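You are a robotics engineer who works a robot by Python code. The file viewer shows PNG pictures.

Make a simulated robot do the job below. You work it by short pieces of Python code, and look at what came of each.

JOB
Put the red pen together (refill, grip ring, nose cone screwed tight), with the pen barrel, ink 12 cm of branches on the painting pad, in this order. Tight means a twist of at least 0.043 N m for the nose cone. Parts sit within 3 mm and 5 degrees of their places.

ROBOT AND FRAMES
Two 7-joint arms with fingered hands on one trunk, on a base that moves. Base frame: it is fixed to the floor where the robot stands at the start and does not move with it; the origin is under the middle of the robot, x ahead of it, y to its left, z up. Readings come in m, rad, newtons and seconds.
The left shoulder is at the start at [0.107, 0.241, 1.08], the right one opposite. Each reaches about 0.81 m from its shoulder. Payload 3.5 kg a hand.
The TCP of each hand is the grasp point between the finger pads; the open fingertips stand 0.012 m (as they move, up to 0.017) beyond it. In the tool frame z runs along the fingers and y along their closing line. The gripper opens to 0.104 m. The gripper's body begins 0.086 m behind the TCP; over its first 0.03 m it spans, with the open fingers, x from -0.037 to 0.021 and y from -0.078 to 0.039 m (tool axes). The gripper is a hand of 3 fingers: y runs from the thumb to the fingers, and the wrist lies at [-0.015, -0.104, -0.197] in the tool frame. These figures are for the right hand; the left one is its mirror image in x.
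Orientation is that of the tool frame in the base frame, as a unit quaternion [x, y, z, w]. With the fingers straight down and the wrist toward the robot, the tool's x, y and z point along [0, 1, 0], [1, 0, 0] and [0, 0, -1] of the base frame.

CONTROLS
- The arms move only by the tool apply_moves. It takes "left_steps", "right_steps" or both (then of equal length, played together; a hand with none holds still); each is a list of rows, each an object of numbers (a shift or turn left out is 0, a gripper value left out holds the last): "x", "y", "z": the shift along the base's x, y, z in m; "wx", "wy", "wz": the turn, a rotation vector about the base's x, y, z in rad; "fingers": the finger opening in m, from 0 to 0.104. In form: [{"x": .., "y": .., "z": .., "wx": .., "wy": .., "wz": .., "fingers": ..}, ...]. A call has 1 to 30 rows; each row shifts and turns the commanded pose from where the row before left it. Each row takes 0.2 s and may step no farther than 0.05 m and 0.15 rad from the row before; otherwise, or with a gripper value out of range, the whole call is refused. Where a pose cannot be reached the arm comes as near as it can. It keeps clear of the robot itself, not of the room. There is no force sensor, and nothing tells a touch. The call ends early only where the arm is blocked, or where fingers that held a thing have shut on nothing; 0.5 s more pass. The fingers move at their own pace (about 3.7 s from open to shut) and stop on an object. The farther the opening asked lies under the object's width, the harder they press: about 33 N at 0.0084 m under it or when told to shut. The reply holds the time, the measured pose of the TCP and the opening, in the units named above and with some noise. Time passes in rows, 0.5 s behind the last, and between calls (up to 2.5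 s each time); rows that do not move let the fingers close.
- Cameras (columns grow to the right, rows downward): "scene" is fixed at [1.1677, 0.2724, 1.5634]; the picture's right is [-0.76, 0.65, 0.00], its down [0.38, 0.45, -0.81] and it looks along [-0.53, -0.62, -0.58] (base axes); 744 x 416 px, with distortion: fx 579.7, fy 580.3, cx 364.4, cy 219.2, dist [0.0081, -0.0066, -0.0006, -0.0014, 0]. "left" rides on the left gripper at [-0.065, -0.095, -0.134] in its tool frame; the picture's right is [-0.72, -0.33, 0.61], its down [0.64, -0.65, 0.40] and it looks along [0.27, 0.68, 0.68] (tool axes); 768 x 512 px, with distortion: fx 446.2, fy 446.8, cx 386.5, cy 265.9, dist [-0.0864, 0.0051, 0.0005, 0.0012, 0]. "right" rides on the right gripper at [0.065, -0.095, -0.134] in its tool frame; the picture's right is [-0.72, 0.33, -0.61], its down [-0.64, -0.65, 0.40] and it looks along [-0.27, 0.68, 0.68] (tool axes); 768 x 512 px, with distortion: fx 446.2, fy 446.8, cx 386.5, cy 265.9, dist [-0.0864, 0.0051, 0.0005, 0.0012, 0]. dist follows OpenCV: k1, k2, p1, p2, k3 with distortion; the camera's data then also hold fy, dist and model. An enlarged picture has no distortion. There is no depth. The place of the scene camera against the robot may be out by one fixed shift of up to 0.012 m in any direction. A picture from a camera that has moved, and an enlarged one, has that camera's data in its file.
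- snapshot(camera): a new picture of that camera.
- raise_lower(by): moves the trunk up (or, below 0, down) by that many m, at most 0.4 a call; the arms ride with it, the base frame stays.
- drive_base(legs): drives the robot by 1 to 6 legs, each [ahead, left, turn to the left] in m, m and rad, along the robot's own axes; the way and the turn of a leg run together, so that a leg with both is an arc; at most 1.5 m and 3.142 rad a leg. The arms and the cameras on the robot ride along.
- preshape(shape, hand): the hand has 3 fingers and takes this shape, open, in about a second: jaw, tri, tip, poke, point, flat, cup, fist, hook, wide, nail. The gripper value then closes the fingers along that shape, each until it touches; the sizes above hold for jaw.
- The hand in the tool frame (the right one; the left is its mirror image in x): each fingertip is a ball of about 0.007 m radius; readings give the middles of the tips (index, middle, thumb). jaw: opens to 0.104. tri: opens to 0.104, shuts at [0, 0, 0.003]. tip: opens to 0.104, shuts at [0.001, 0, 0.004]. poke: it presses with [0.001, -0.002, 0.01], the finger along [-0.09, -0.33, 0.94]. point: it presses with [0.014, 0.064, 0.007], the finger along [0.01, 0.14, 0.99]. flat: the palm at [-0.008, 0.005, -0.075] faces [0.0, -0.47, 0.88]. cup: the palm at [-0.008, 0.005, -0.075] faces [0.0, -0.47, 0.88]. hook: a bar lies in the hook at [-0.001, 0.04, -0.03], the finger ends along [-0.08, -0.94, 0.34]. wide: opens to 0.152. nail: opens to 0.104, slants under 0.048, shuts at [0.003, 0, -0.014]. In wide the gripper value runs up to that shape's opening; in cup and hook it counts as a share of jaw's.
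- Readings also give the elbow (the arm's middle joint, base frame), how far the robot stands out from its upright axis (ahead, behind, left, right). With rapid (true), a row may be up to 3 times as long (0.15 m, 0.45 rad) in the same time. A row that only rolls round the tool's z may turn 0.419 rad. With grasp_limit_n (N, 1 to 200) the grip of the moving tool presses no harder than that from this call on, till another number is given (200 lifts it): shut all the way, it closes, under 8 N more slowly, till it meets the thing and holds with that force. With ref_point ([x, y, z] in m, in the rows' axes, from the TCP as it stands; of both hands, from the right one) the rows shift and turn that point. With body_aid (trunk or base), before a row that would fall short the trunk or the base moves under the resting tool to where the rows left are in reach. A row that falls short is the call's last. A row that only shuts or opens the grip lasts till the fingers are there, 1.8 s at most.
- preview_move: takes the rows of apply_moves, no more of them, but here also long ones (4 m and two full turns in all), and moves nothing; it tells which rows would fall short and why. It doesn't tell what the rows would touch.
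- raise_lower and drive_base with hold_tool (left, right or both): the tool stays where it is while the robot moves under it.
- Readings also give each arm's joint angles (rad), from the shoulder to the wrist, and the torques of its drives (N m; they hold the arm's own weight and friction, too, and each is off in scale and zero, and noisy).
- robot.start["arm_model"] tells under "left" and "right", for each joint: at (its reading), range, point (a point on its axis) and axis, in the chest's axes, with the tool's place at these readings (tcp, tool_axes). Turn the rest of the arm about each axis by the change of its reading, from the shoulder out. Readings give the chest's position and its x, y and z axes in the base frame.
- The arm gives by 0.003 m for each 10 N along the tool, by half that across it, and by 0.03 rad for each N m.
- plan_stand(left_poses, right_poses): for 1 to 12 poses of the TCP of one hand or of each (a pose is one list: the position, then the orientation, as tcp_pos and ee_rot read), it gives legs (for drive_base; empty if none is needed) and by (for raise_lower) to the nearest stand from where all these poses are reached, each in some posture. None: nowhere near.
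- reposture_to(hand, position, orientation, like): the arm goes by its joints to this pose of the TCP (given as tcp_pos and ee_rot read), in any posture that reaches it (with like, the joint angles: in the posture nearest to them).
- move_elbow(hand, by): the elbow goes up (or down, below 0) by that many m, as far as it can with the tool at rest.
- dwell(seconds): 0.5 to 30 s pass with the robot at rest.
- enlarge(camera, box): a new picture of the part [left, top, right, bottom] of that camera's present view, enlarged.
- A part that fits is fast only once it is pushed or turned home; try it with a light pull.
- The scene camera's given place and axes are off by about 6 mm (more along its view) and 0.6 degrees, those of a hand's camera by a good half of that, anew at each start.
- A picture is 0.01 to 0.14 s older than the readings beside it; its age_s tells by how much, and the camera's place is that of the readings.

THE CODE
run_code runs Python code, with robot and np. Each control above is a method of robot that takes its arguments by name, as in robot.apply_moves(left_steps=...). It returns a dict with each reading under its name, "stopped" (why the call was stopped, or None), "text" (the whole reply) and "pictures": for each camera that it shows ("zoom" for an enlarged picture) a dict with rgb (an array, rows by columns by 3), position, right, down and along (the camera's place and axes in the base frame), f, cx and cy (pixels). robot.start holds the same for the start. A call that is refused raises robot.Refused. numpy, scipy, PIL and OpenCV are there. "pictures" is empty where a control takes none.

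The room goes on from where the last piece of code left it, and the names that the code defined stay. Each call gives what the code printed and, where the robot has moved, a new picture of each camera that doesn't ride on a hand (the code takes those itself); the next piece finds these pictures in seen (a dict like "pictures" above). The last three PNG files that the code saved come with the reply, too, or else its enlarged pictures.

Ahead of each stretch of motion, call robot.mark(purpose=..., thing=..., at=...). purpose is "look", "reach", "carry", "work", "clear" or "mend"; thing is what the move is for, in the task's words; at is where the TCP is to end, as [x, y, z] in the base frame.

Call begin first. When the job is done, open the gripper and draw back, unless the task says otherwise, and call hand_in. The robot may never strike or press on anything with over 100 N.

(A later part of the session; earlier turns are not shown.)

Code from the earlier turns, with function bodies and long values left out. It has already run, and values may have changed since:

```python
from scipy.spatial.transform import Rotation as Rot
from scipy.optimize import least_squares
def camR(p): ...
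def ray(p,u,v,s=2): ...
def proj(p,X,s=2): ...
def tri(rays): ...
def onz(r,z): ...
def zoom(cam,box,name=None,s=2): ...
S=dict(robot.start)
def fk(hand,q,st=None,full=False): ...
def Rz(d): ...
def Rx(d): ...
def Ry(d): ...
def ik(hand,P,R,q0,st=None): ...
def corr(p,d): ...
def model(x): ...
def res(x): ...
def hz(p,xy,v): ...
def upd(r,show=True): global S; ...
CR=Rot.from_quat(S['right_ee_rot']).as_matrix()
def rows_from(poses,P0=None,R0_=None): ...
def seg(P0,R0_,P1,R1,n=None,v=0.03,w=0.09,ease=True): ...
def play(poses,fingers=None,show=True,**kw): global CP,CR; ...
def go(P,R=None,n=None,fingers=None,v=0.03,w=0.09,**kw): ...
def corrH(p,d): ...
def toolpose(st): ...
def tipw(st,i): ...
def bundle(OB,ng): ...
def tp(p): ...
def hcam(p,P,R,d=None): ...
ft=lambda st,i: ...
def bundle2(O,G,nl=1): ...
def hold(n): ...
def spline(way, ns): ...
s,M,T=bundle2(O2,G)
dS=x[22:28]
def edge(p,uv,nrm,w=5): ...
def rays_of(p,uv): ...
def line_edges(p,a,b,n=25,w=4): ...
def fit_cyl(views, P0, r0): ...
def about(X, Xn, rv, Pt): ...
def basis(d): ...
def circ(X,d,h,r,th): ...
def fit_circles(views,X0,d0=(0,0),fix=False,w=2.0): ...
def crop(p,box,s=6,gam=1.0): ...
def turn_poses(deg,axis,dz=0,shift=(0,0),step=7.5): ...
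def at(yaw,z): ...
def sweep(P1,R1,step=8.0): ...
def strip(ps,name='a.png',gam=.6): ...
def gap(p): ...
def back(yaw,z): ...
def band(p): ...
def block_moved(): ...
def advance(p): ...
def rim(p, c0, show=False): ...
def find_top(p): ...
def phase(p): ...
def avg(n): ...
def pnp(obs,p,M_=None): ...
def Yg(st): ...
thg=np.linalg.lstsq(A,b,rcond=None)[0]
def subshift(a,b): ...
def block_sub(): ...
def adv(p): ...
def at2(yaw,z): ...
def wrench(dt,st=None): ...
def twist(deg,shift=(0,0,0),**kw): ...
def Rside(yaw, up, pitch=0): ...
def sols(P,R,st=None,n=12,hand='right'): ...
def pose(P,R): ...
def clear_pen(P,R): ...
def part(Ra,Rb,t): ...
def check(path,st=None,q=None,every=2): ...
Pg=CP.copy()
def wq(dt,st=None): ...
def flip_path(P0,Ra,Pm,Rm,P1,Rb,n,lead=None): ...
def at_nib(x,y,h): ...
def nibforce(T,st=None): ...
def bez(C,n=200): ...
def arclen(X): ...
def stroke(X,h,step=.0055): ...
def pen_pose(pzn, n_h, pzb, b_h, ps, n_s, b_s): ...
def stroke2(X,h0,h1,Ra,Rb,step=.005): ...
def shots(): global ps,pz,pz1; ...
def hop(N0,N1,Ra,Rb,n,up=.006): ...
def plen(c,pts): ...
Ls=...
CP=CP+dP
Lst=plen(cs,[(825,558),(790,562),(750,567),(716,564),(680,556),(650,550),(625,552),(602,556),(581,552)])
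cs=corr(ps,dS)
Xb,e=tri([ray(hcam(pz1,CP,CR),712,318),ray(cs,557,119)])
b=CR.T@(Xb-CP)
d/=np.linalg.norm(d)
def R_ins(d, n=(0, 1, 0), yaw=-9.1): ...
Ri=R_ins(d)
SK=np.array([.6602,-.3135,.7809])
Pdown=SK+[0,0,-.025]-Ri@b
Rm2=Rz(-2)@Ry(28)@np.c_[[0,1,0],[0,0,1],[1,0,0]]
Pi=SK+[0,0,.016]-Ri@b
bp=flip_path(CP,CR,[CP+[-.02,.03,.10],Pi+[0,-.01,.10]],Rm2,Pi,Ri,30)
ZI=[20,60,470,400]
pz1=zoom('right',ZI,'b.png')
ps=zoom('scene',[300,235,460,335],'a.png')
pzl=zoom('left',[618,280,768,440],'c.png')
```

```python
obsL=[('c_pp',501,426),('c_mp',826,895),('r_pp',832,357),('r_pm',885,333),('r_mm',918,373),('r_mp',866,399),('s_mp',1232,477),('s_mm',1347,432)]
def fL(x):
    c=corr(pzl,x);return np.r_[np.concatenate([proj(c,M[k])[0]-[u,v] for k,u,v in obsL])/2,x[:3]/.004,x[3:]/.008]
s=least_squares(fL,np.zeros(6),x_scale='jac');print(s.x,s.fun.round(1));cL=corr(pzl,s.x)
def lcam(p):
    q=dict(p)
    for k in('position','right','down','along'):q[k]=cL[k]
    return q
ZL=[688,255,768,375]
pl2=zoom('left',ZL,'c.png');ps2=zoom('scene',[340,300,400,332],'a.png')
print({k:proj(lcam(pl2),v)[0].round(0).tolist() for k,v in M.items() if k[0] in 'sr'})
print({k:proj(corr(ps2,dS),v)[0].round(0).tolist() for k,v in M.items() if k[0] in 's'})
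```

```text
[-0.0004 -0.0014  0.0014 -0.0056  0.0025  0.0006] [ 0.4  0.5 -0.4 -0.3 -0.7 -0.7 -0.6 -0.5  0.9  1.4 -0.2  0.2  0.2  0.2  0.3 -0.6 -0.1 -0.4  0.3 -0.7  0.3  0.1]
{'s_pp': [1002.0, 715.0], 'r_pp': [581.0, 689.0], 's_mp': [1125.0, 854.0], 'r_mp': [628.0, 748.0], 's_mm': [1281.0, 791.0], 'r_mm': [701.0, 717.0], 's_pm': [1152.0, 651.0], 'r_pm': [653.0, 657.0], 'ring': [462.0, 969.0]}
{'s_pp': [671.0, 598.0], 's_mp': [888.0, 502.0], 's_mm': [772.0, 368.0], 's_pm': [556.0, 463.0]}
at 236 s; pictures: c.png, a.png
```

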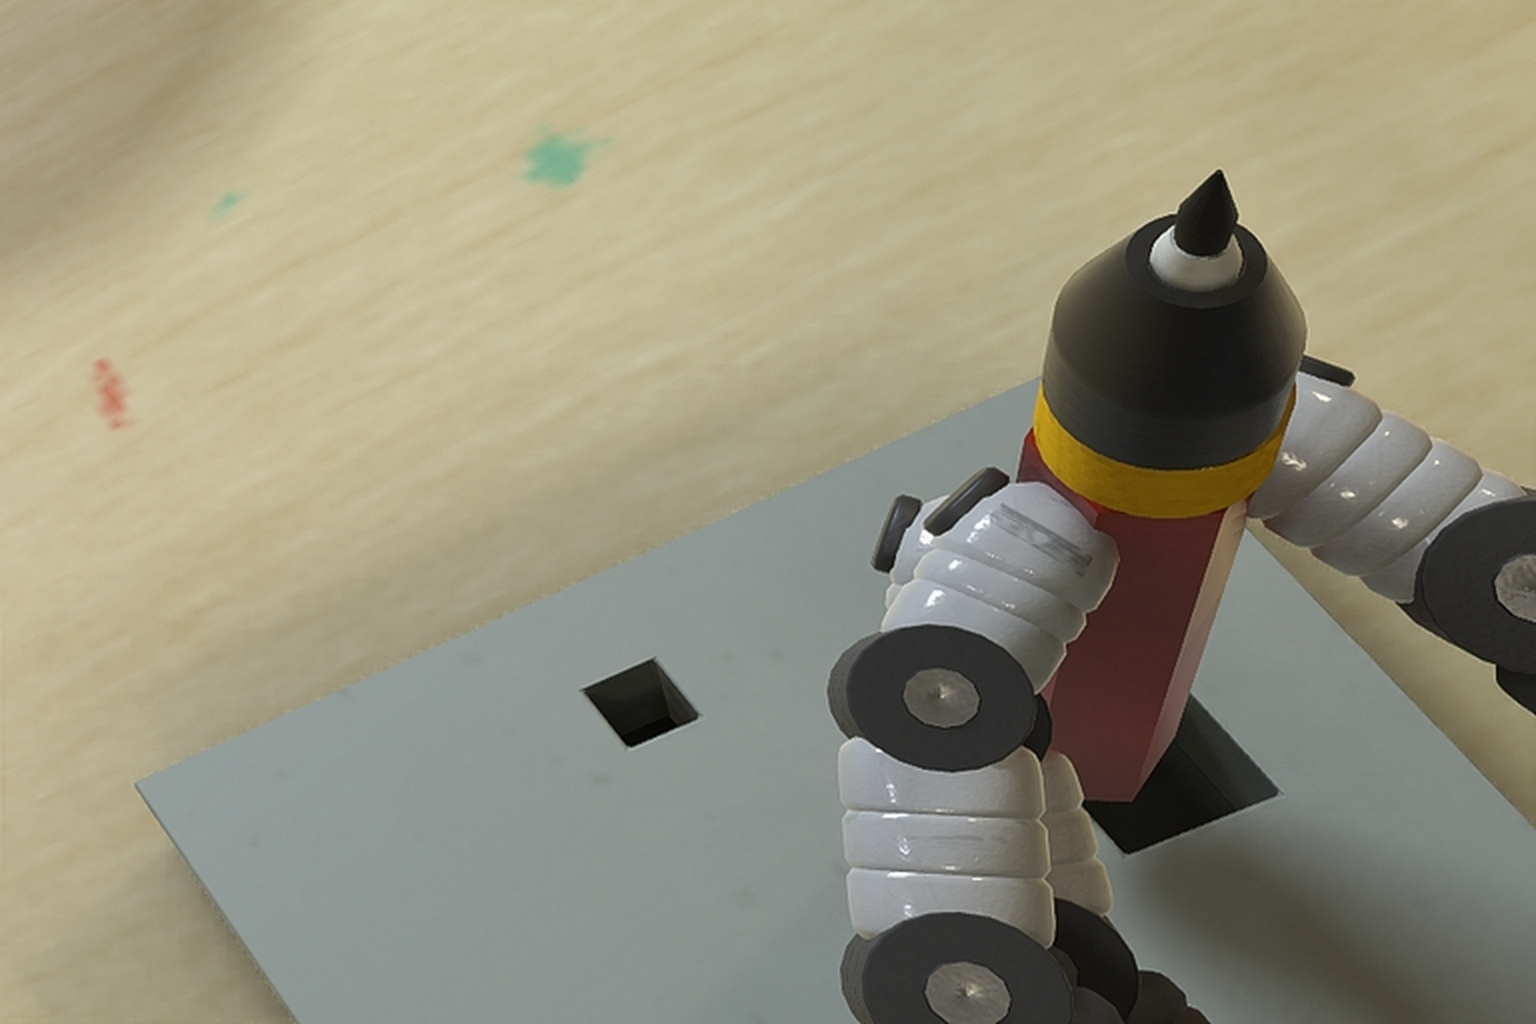

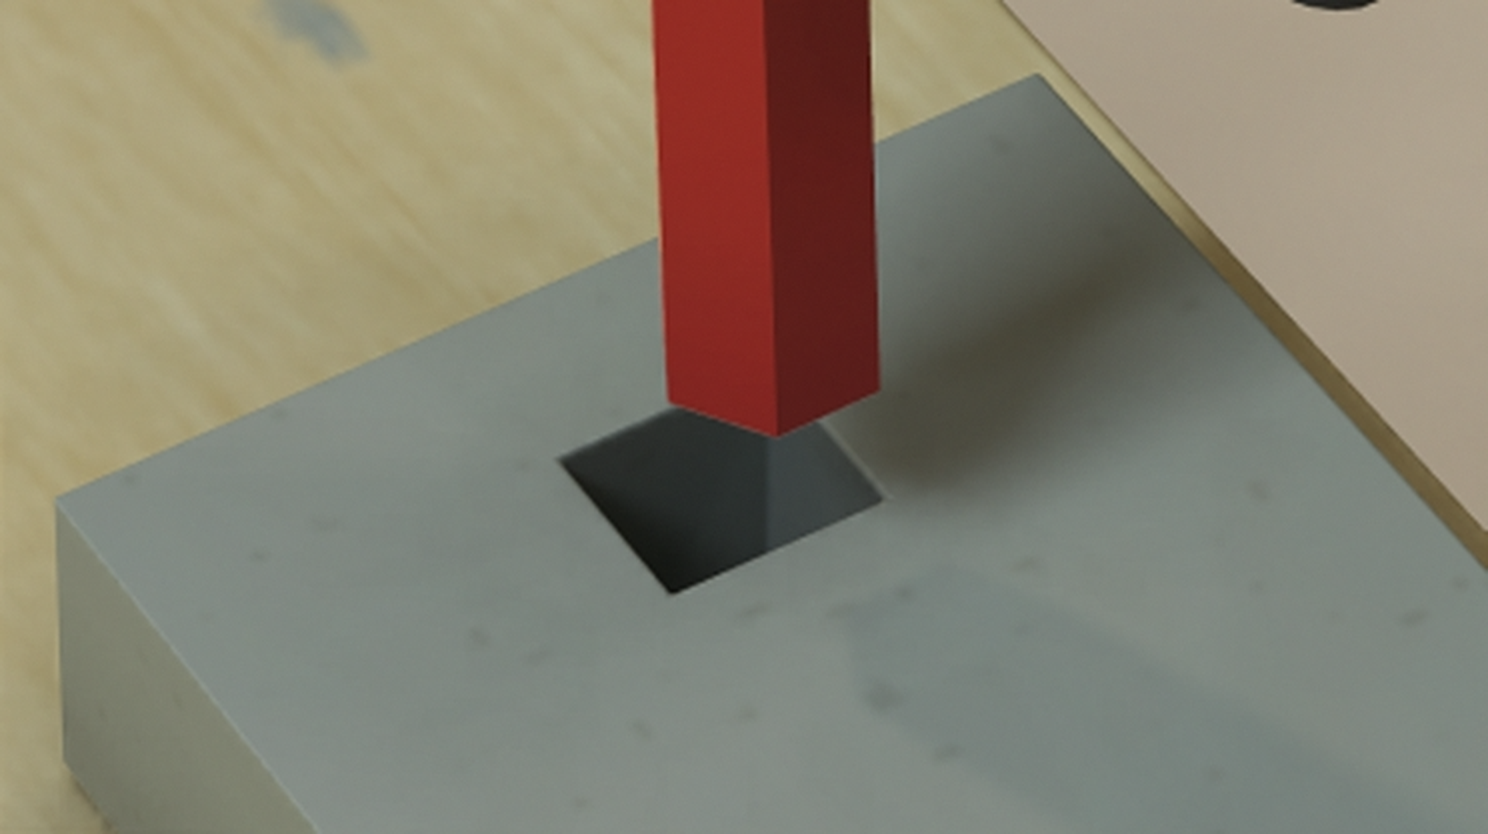

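```python
SK=np.mean([M[k] for k in('s_pp','s_mp','s_mm','s_pm')],axis=0)
def scam(p):
    c=corr(p,dS);k=p['f']/ps2['f'];c['cx']=p['cx']-.65*k;c['cy']=p['cy']-1.65*k;return c
def penpt(k):return np.array([0,0,.157]) if k=='nib' else np.array([.009*np.cos(np.radians(k)),.009*np.sin(np.radians(k)),.0007])
def fit_pen(views,pr=None,obs_r=(),obs_st=()):
    def pose_(x):return SK+x[:3],Rot.from_rotvec(x[3:6]).as_matrix()@Rz(-9.1)
    def f(x):
        B,R=pose_(x);out=[]
        for c,obs,sg in views:
            for k,u,v in obs:out+=list((proj(c,B+R@penpt(k))[0]-[u,v])/sg)
        if pr is not None:
            c=hcam(pr,CP+x[6:9],Rot.from_rotvec(x[9:]).as_matrix()@CR)
            for k,u,v in obs_r:out+=list((proj(c,B+R@penpt(k))[0]-[u,v])/2.5)
            for k,u,v in obs_st:out+=list((proj(c,M[k])[0]-[u,v])/4)
        return np.r_[out,x[6:9]/.003,x[9:]/.008]
    s=least_squares(f,np.r_[0,0,.01,np.zeros(9)],x_scale='jac');sd=np.sqrt(np.diag(np.linalg.inv(s.jac.T@s.jac)))
    print('butt off mm',(s.x[:3]*1000).round(2),'+-',(sd[:3]*1000).round(2),'rot deg',np.degrees(s.x[3:6]).round(2),'+-',np.degrees(sd[3:6]).round(2),'hand',s.x[6:],'\nres',s.fun.round(1));return pose_(s.x)
V=[(scam(ps2),[(0,669,403),(60,777,438),(120,880,389)],2),(scam(ps),[('nib',651,76)],1.5),(lcam(pl2),[(180,1132,801),(240,1177,735),('nib',1220,170)],2.5)]
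B_,R_=fit_pen(V)
B_,R_=fit_pen(V,pz1,[(300,748,477),(240,797,457),(180,862,408),(120,879,391)],[('c_mm',810,293),('c_pm',286,563),('b_pm',33,335)])
```

```text
butt off mm [ 1.32  7.19 18.63] +- [0.12 0.13 0.17] rot deg [ 4.1  -1.04  1.23] +- [0.08 0.09 0.69] hand [0. 0. 0. 0. 0. 0.] 
res [ 0.9 -0.6  0.4 -1.  -1.1  0.5 -1.1  1.7  0.2 -0.6 -1.2  0.3  0.4  0.8  0.   0.   0.   0.   0.   0. ]
butt off mm [ 1.35  7.18 18.64] +- [0.11 0.12 0.16] rot deg [ 4.1  -1.06  1.45] +- [0.08 0.08 0.63] hand [ 0.0009  0.0022  0.0032 -0.0096 -0.0011  0.0049] 
res [ 0.8 -0.5  0.4 -1.1 -1.2  0.4 -1.1  1.6  0.3 -0.8 -1.3  0.1  0.5  0.8  0.1 -0.2  0.2 -0.1  1.   0.9 -0.9 -1.4 -0.3  0.5  0.1 -0.5 -0.1  0.8  0.3  0.7  1.1
 -1.2 -0.1  0.6]
at 236 s; pictures: none, as the robot has not moved
```

```python
def align(B_,R_,h,k=1.0):
    Q=part(np.eye(3),Rz(-9.1)@R_.T,k);return SK+[0,0,h]+Q@(CP-B_),Q@CR
r=go(*align(B_,R_,.003),n=6)
def shots2():
    global pl2,ps,ps2,pz1
    pz1=zoom('right',ZI);ps=zoom('scene',[300,235,460,335],'b.png');pl2=zoom('left',ZL,'c.png');ps2=zoom('scene',[340,300,400,332],'a.png')
pz_prev=pz1;shots2()
print(subshift(pz_prev['rgb'][205:245,385:445],pz1['rgb'][205:245,385:445]))
```

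```text
t 237.0 stopped None tcp [0.6577, -0.3121, 0.8607] err mm [0.3 2.4 1.8] rot err deg [-0.31 -0.06  0.2 ]
 open 0.0097 tips [[0.0088, 0.0127, 0.0044], [-0.0083, 0.0119, 0.0023], [-0.0008, -0.0126, 0.0032]]
 q [0.796, 0.848, -1.278, 1.95, -1.426, -0.744, 0.396] tq [5.98, 4.99, 4.32, 4.3, -0.52, -0.43, -0.08] base [0.0734, -0.1635, -0.001] chest [0.1674, -0.1631, 1.0861]
[-5.4118 25.2082]
at 237 s; pictures: scene, b.png, c.png, a.png
```

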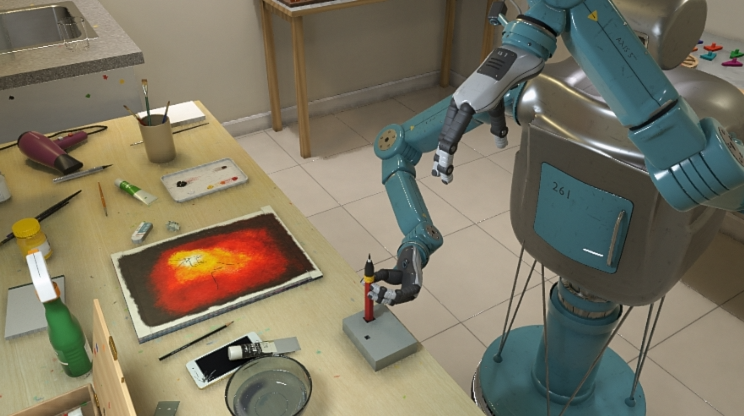

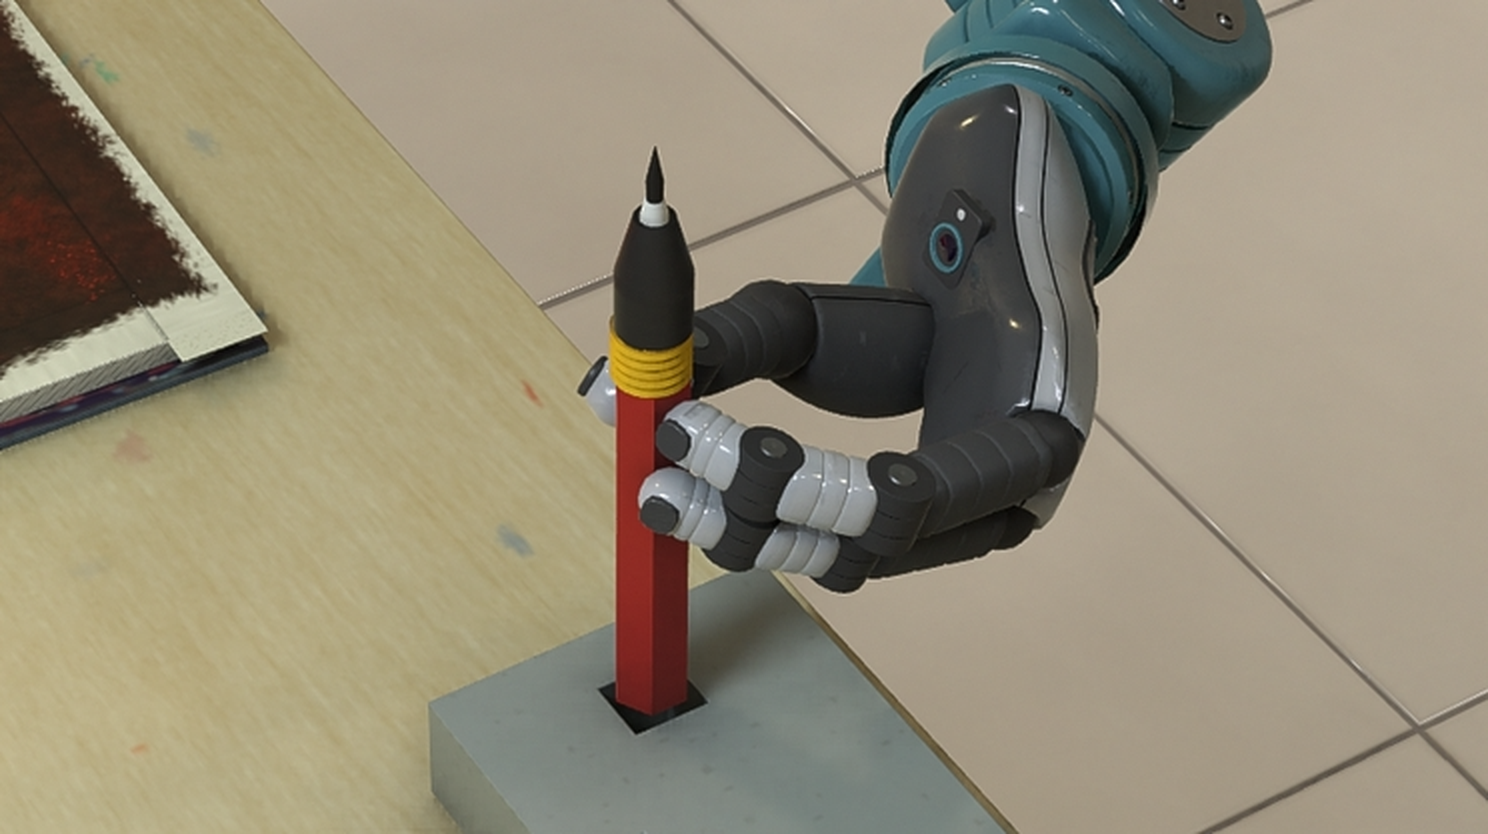

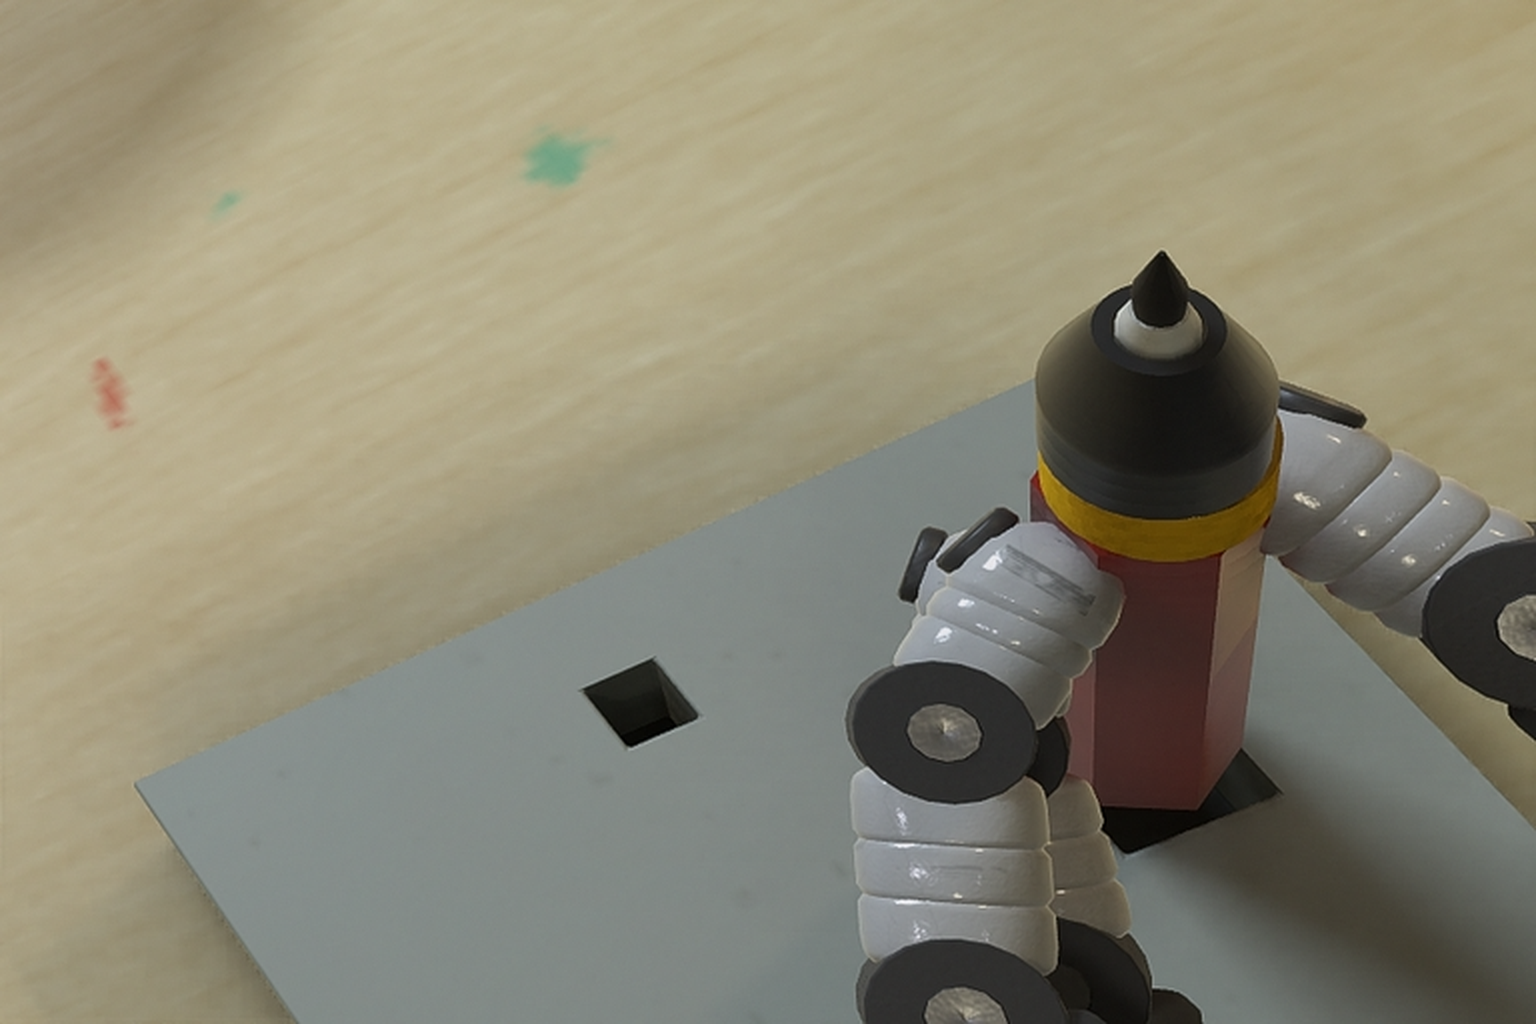

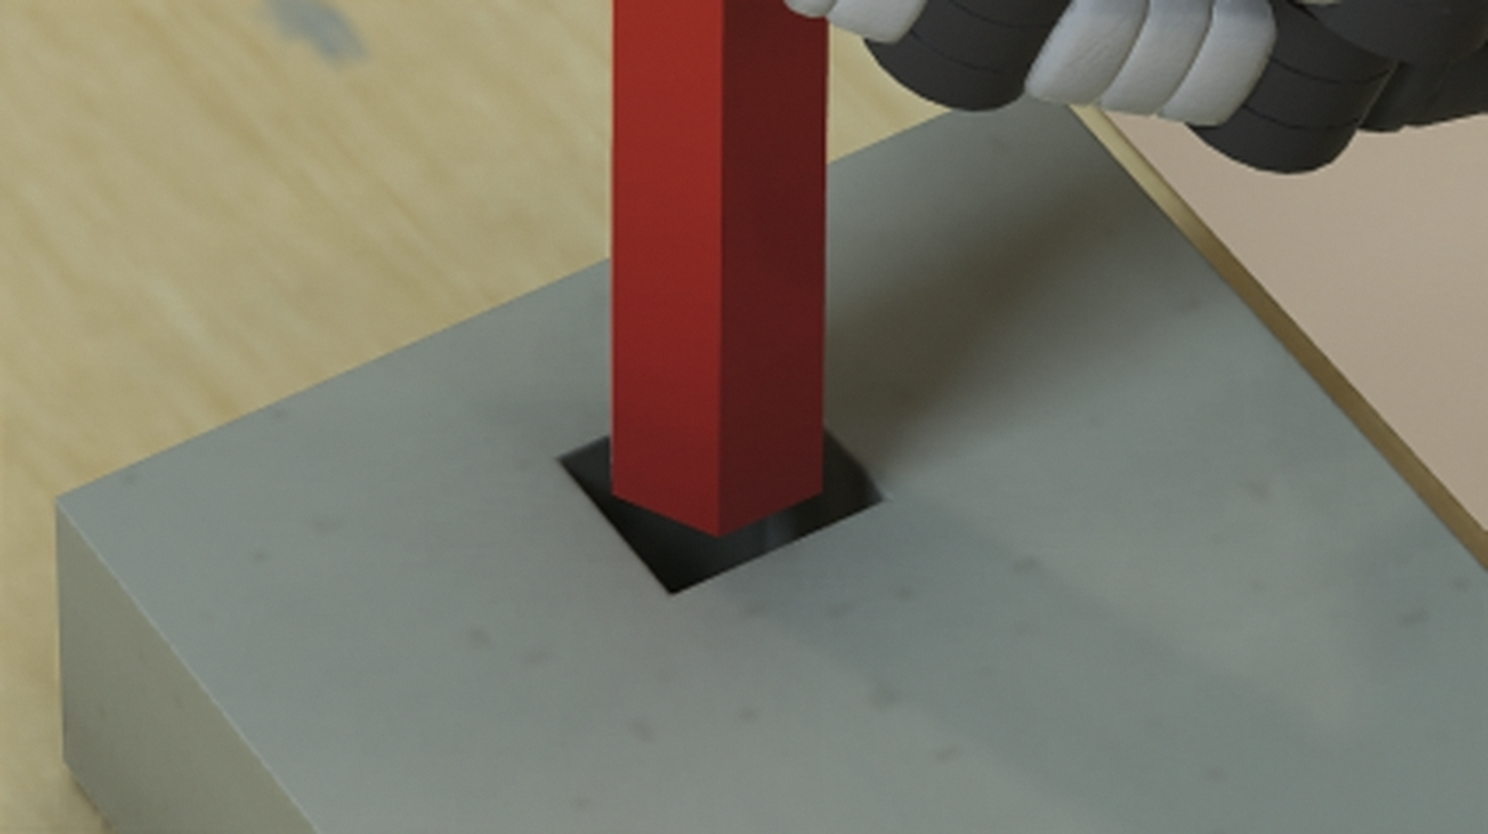

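```python
V=[(scam(ps2),[(0,611,494),(60,718,539),(120,822,491)],2),(scam(ps),[('nib',656,147)],1.5),(lcam(pl2),[(180,1198,810),(240,1243,744),('nib',1162,251)],2.5)]
B_,R_=fit_pen(V)
Ti=np.array(S['right_joint torques'])-Yg(S)@thg
if np.linalg.norm((B_-SK)[:2])<.0008:
    base=CP+(SK-B_)
    r=play([(base+[0,0,z],CR) for z in(.002,.0005,-.001,-.003,-.005)])
    print(CR@wq(np.array(S['right_joint torques'])-Yg(S)@thg-Ti)[:3])
    shots2()
```

```text
butt off mm [ 0.29 -0.3   2.29] +- [0.12 0.13 0.17] rot deg [ 0.13 -0.05 -0.52] +- [0.08 0.08 0.68] hand [0. 0. 0. 0. 0. 0.] 
res [ 1.7  0.2  0.1 -1.6 -1.5  0.4 -1.3  1.5 -0.3 -0.9 -0.8  0.5  0.5  0.9  0.   0.   0.   0.   0.   0. ]
t 238.1 stopped None tcp [0.658, -0.3126, 0.8536] err mm [0.9 1.6 2. ] rot err deg [-0.13  0.09  0.22]
 open 0.0097 tips [[0.0088, 0.0127, 0.0044], [-0.0083, 0.0119, 0.0023], [-0.0008, -0.0126, 0.0032]]
 q [0.789, 0.838, -1.283, 1.927, -1.452, -0.749, 0.417] tq [6.04, 5.06, 4.08, 3.81, -0.69, -0.58, 0.03] base [0.0734, -0.1635, -0.001] chest [0.1674, -0.163, 1.0861]
[-1.4902 -0.5943  0.38  ]
at 238 s; pictures: scene, b.png, c.png, a.png
```

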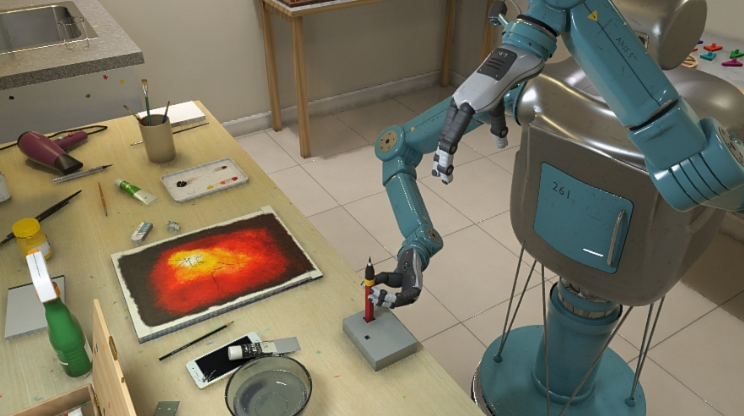

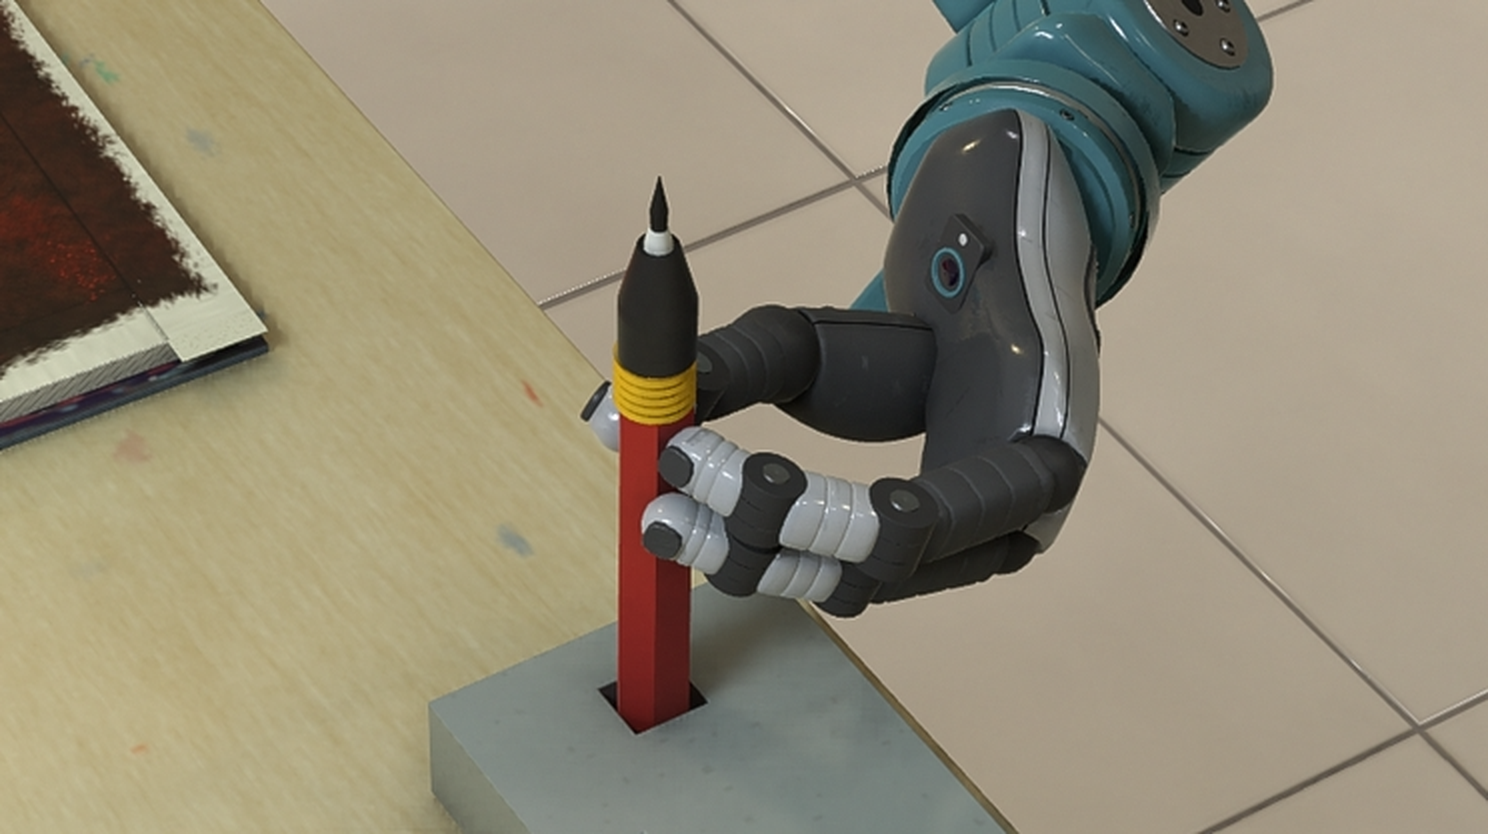

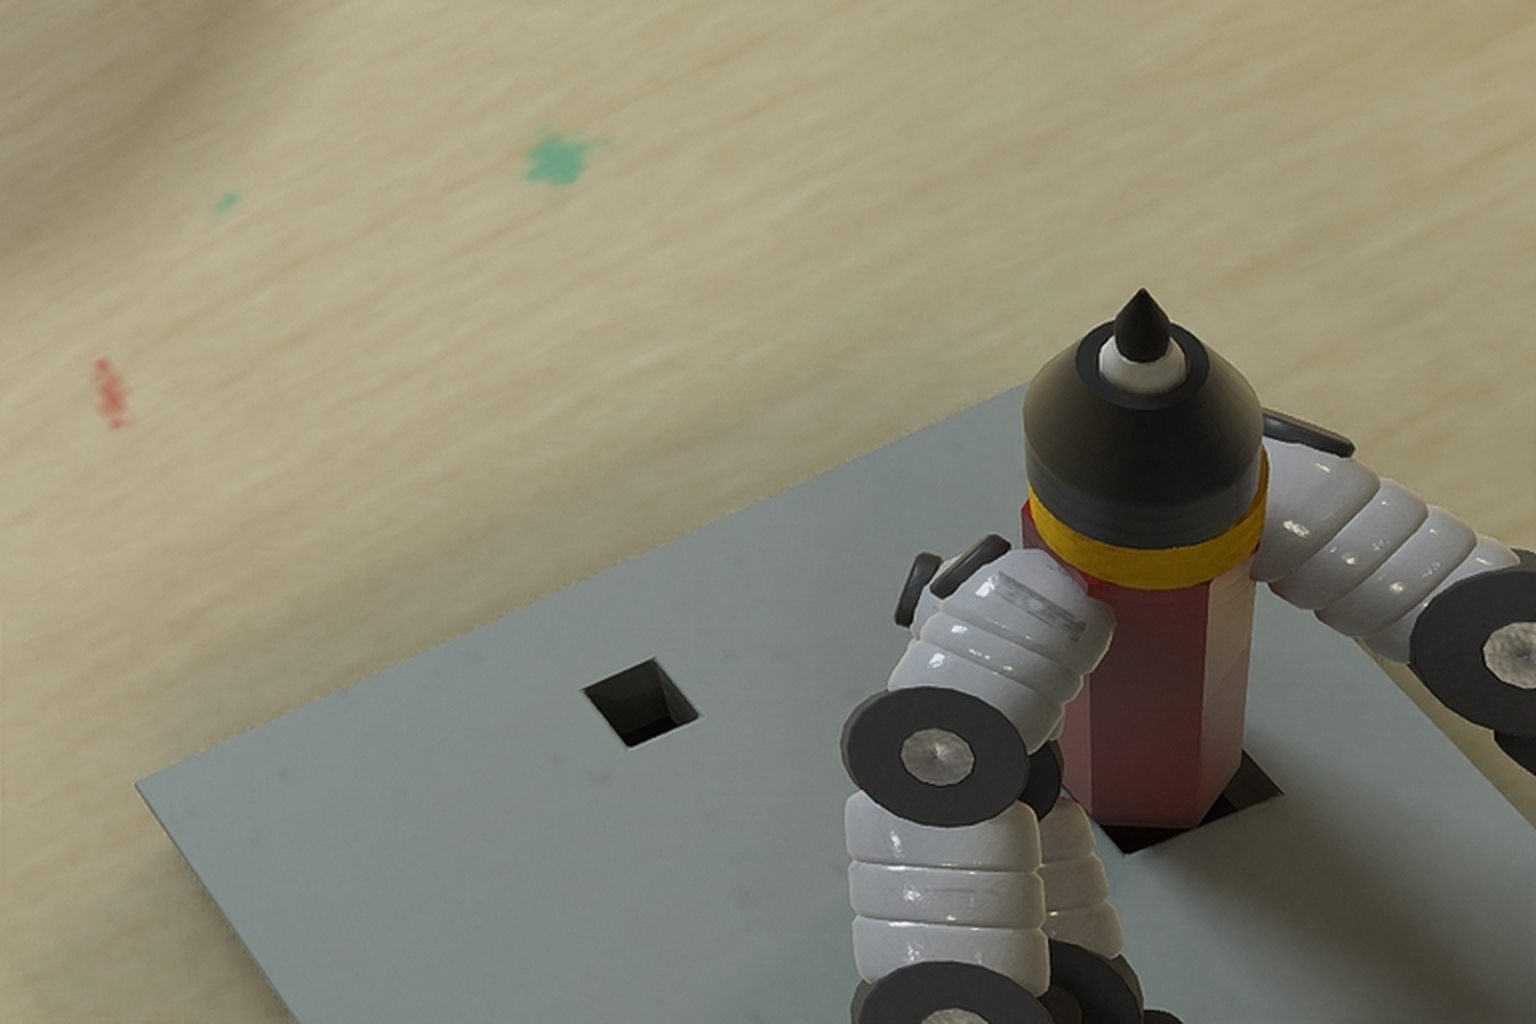

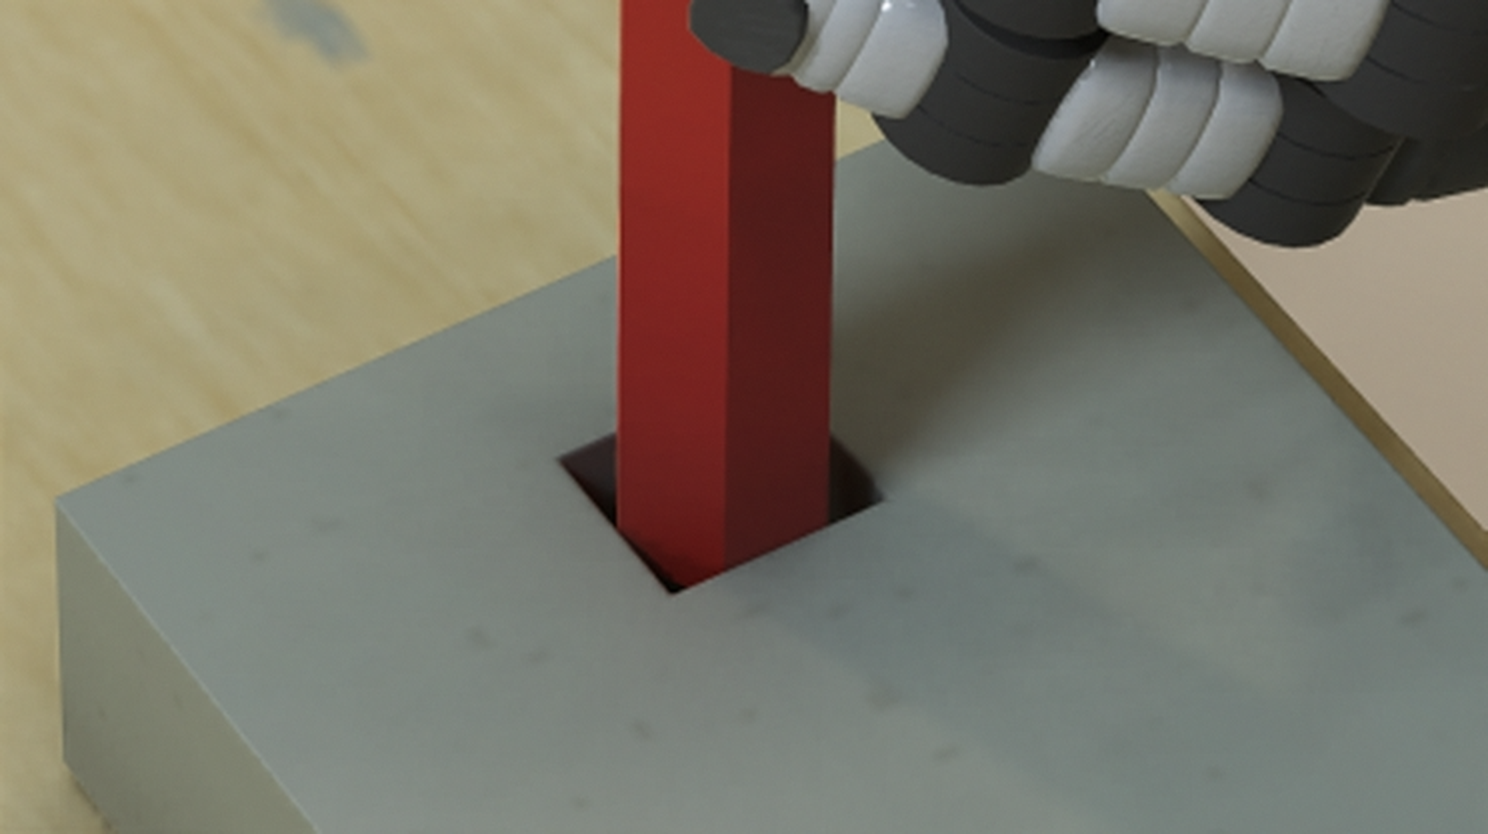

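```python
r=play([(base+[.0001,-.0004,z],CR) for z in(-.008,-.013,-.018,-.0215,-.024,-.025)])
print(CR@wq(np.array(S['right_joint torques'])-Yg(S)@thg-Ti)[:3])
ps=zoom('scene',[320,255,440,335],'a.png');pl2=zoom('left',[618,280,768,440],'c.png')
```

```text
t 239.7 stopped None tcp [0.6577, -0.3139, 0.8338] err mm [0.5 0.7 2.2] rot err deg [-0.28 -0.06  0.04]
 open 0.0096 tips [[0.0077, 0.0124, 0.0039], [-0.0083, 0.0119, 0.0023], [-0.0008, -0.0126, 0.0032]]
 q [0.771, 0.813, -1.299, 1.862, -1.529, -0.766, 0.485] tq [5.89, 3.51, 3.84, 3.96, -0.6, -0.53, 0.02] base [0.0734, -0.1635, -0.001] chest [0.1673, -0.1631, 1.0861]
[-1.2818 -0.1651  0.0632]
at 240 s; pictures: scene, a.png, c.png
```

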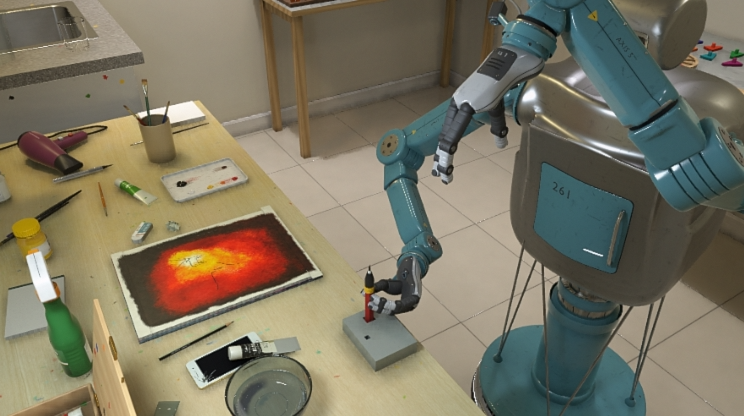

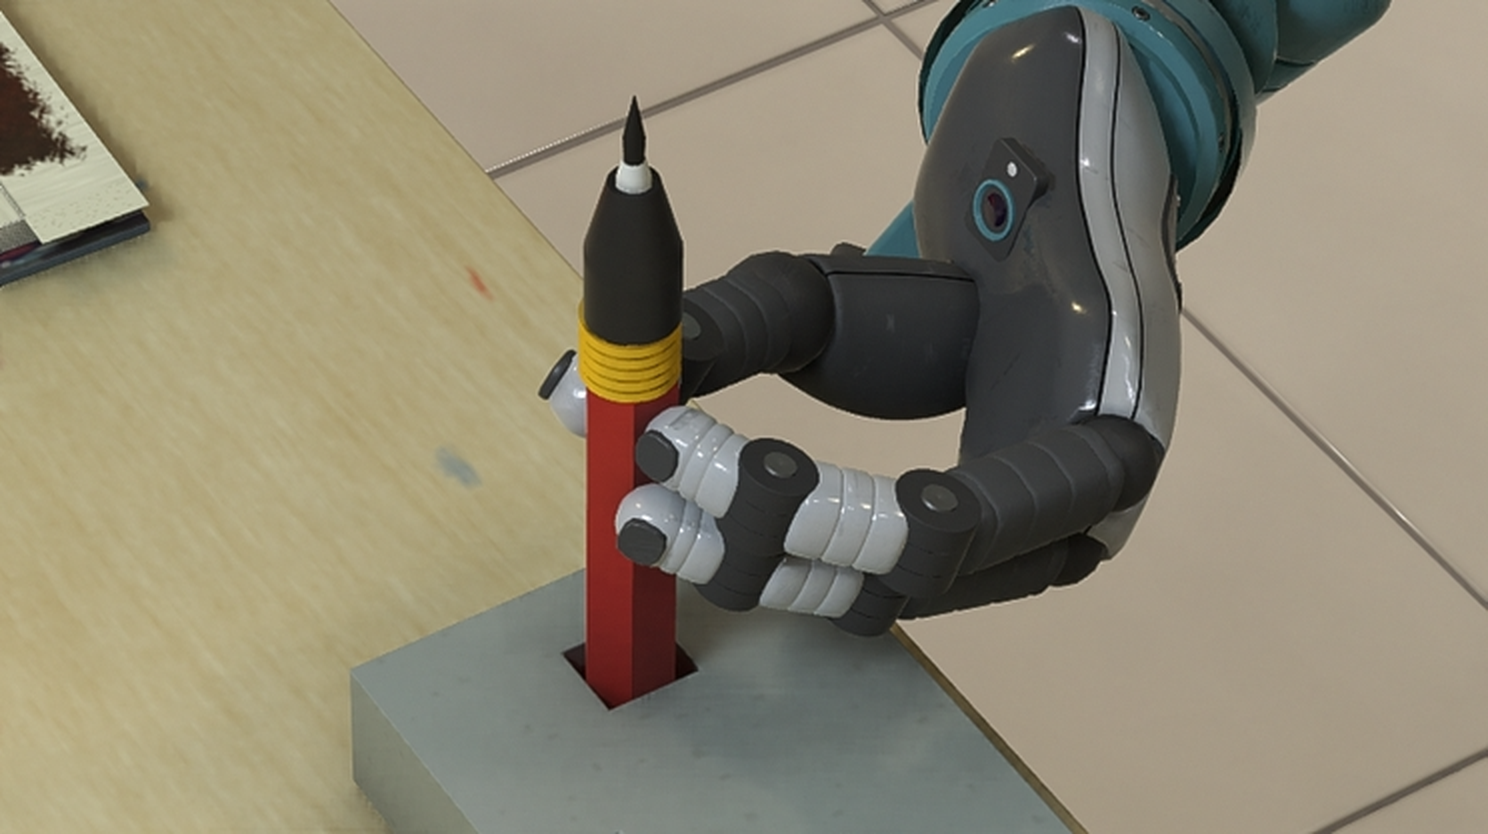

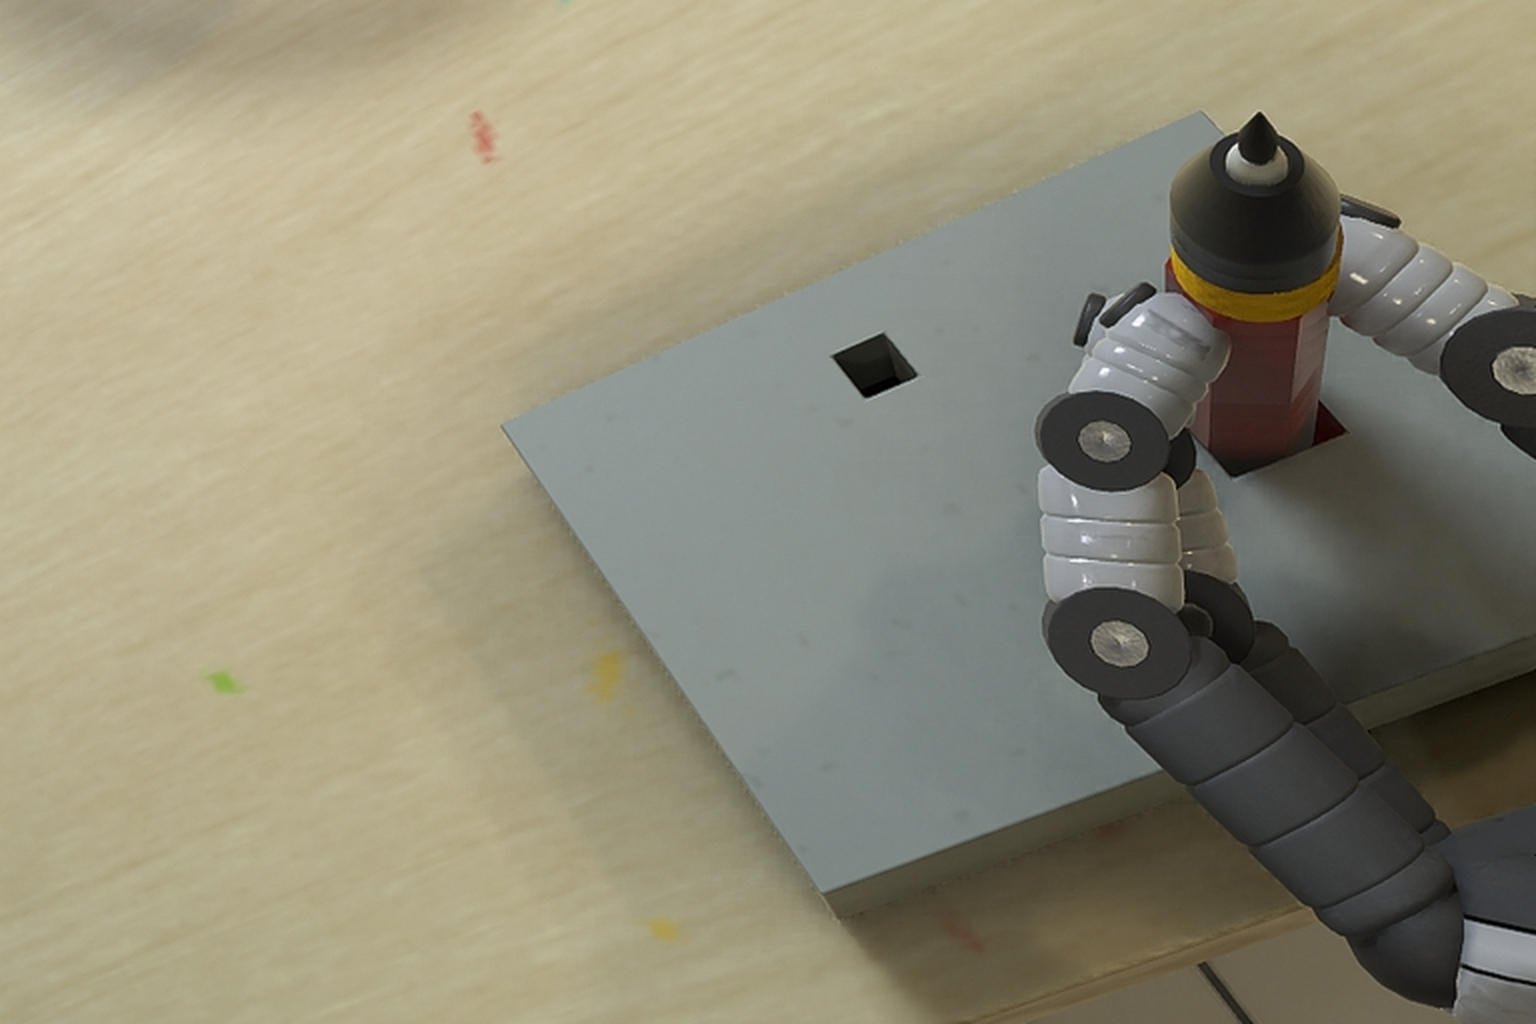

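```python
Pend=CP+Rz(-9.1)@[-.12,0,.05]
ret=seg(CP,CR,Pend,CR,9)
pv=robot.preview_move(right_steps=rows_from(ret))['text'];print(pv)
if pv.startswith('every row'):
    robot.mark(purpose='clear',thing='pen barrel',at=Pend.tolist())
    r=play([(CP,CR)]+ret,fingers={0:.04,1:.075})
ps=zoom('scene',[320,255,440,335],'a.png');pq2=zoom('scene',[160,235,270,305],'b.png');pz=zoom('right',[150,280,450,480],'c.png')
print(block_sub())
```

```text
every row is in reach
right fingertips at the last pose, as now bent (base frame): [[0.547, -0.283, 0.876], [0.541, -0.282, 0.892], [0.539, -0.307, 0.885]]
t 243.1 stopped None tcp [0.5385, -0.2944, 0.8834] err mm [-0.2  1.2  1.8] rot err deg [-0.28 -0.06  0.04]
 open 0.0744 tips [[0.0089, 0.0445, 0.0043], [-0.0071, 0.0438, 0.004], [0.0006, -0.0458, 0.0028]]
 q [0.588, 0.939, -1.346, 2.327, -1.424, -0.918, 0.082] tq [3.73, 5.37, 2.83, 4.87, -0.86, -0.3, 0.03] base [0.0734, -0.1635, -0.001] chest [0.1674, -0.1631, 1.0859]
219.0 219.0 3454.2 3454.2
[[-1.4299999475479126, -0.6600000262260437], [-0.3400000035762787, -0.09000000357627869], [-0.1599999964237213, -0.7699999809265137], [-0.7200000286102295, -0.8399999737739563], [0.029999999329447746, -0.009999999776482582], [-1.6399999856948853, -1.0099999904632568]]
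at 243 s; pictures: scene, a.png, b.png, c.png
```

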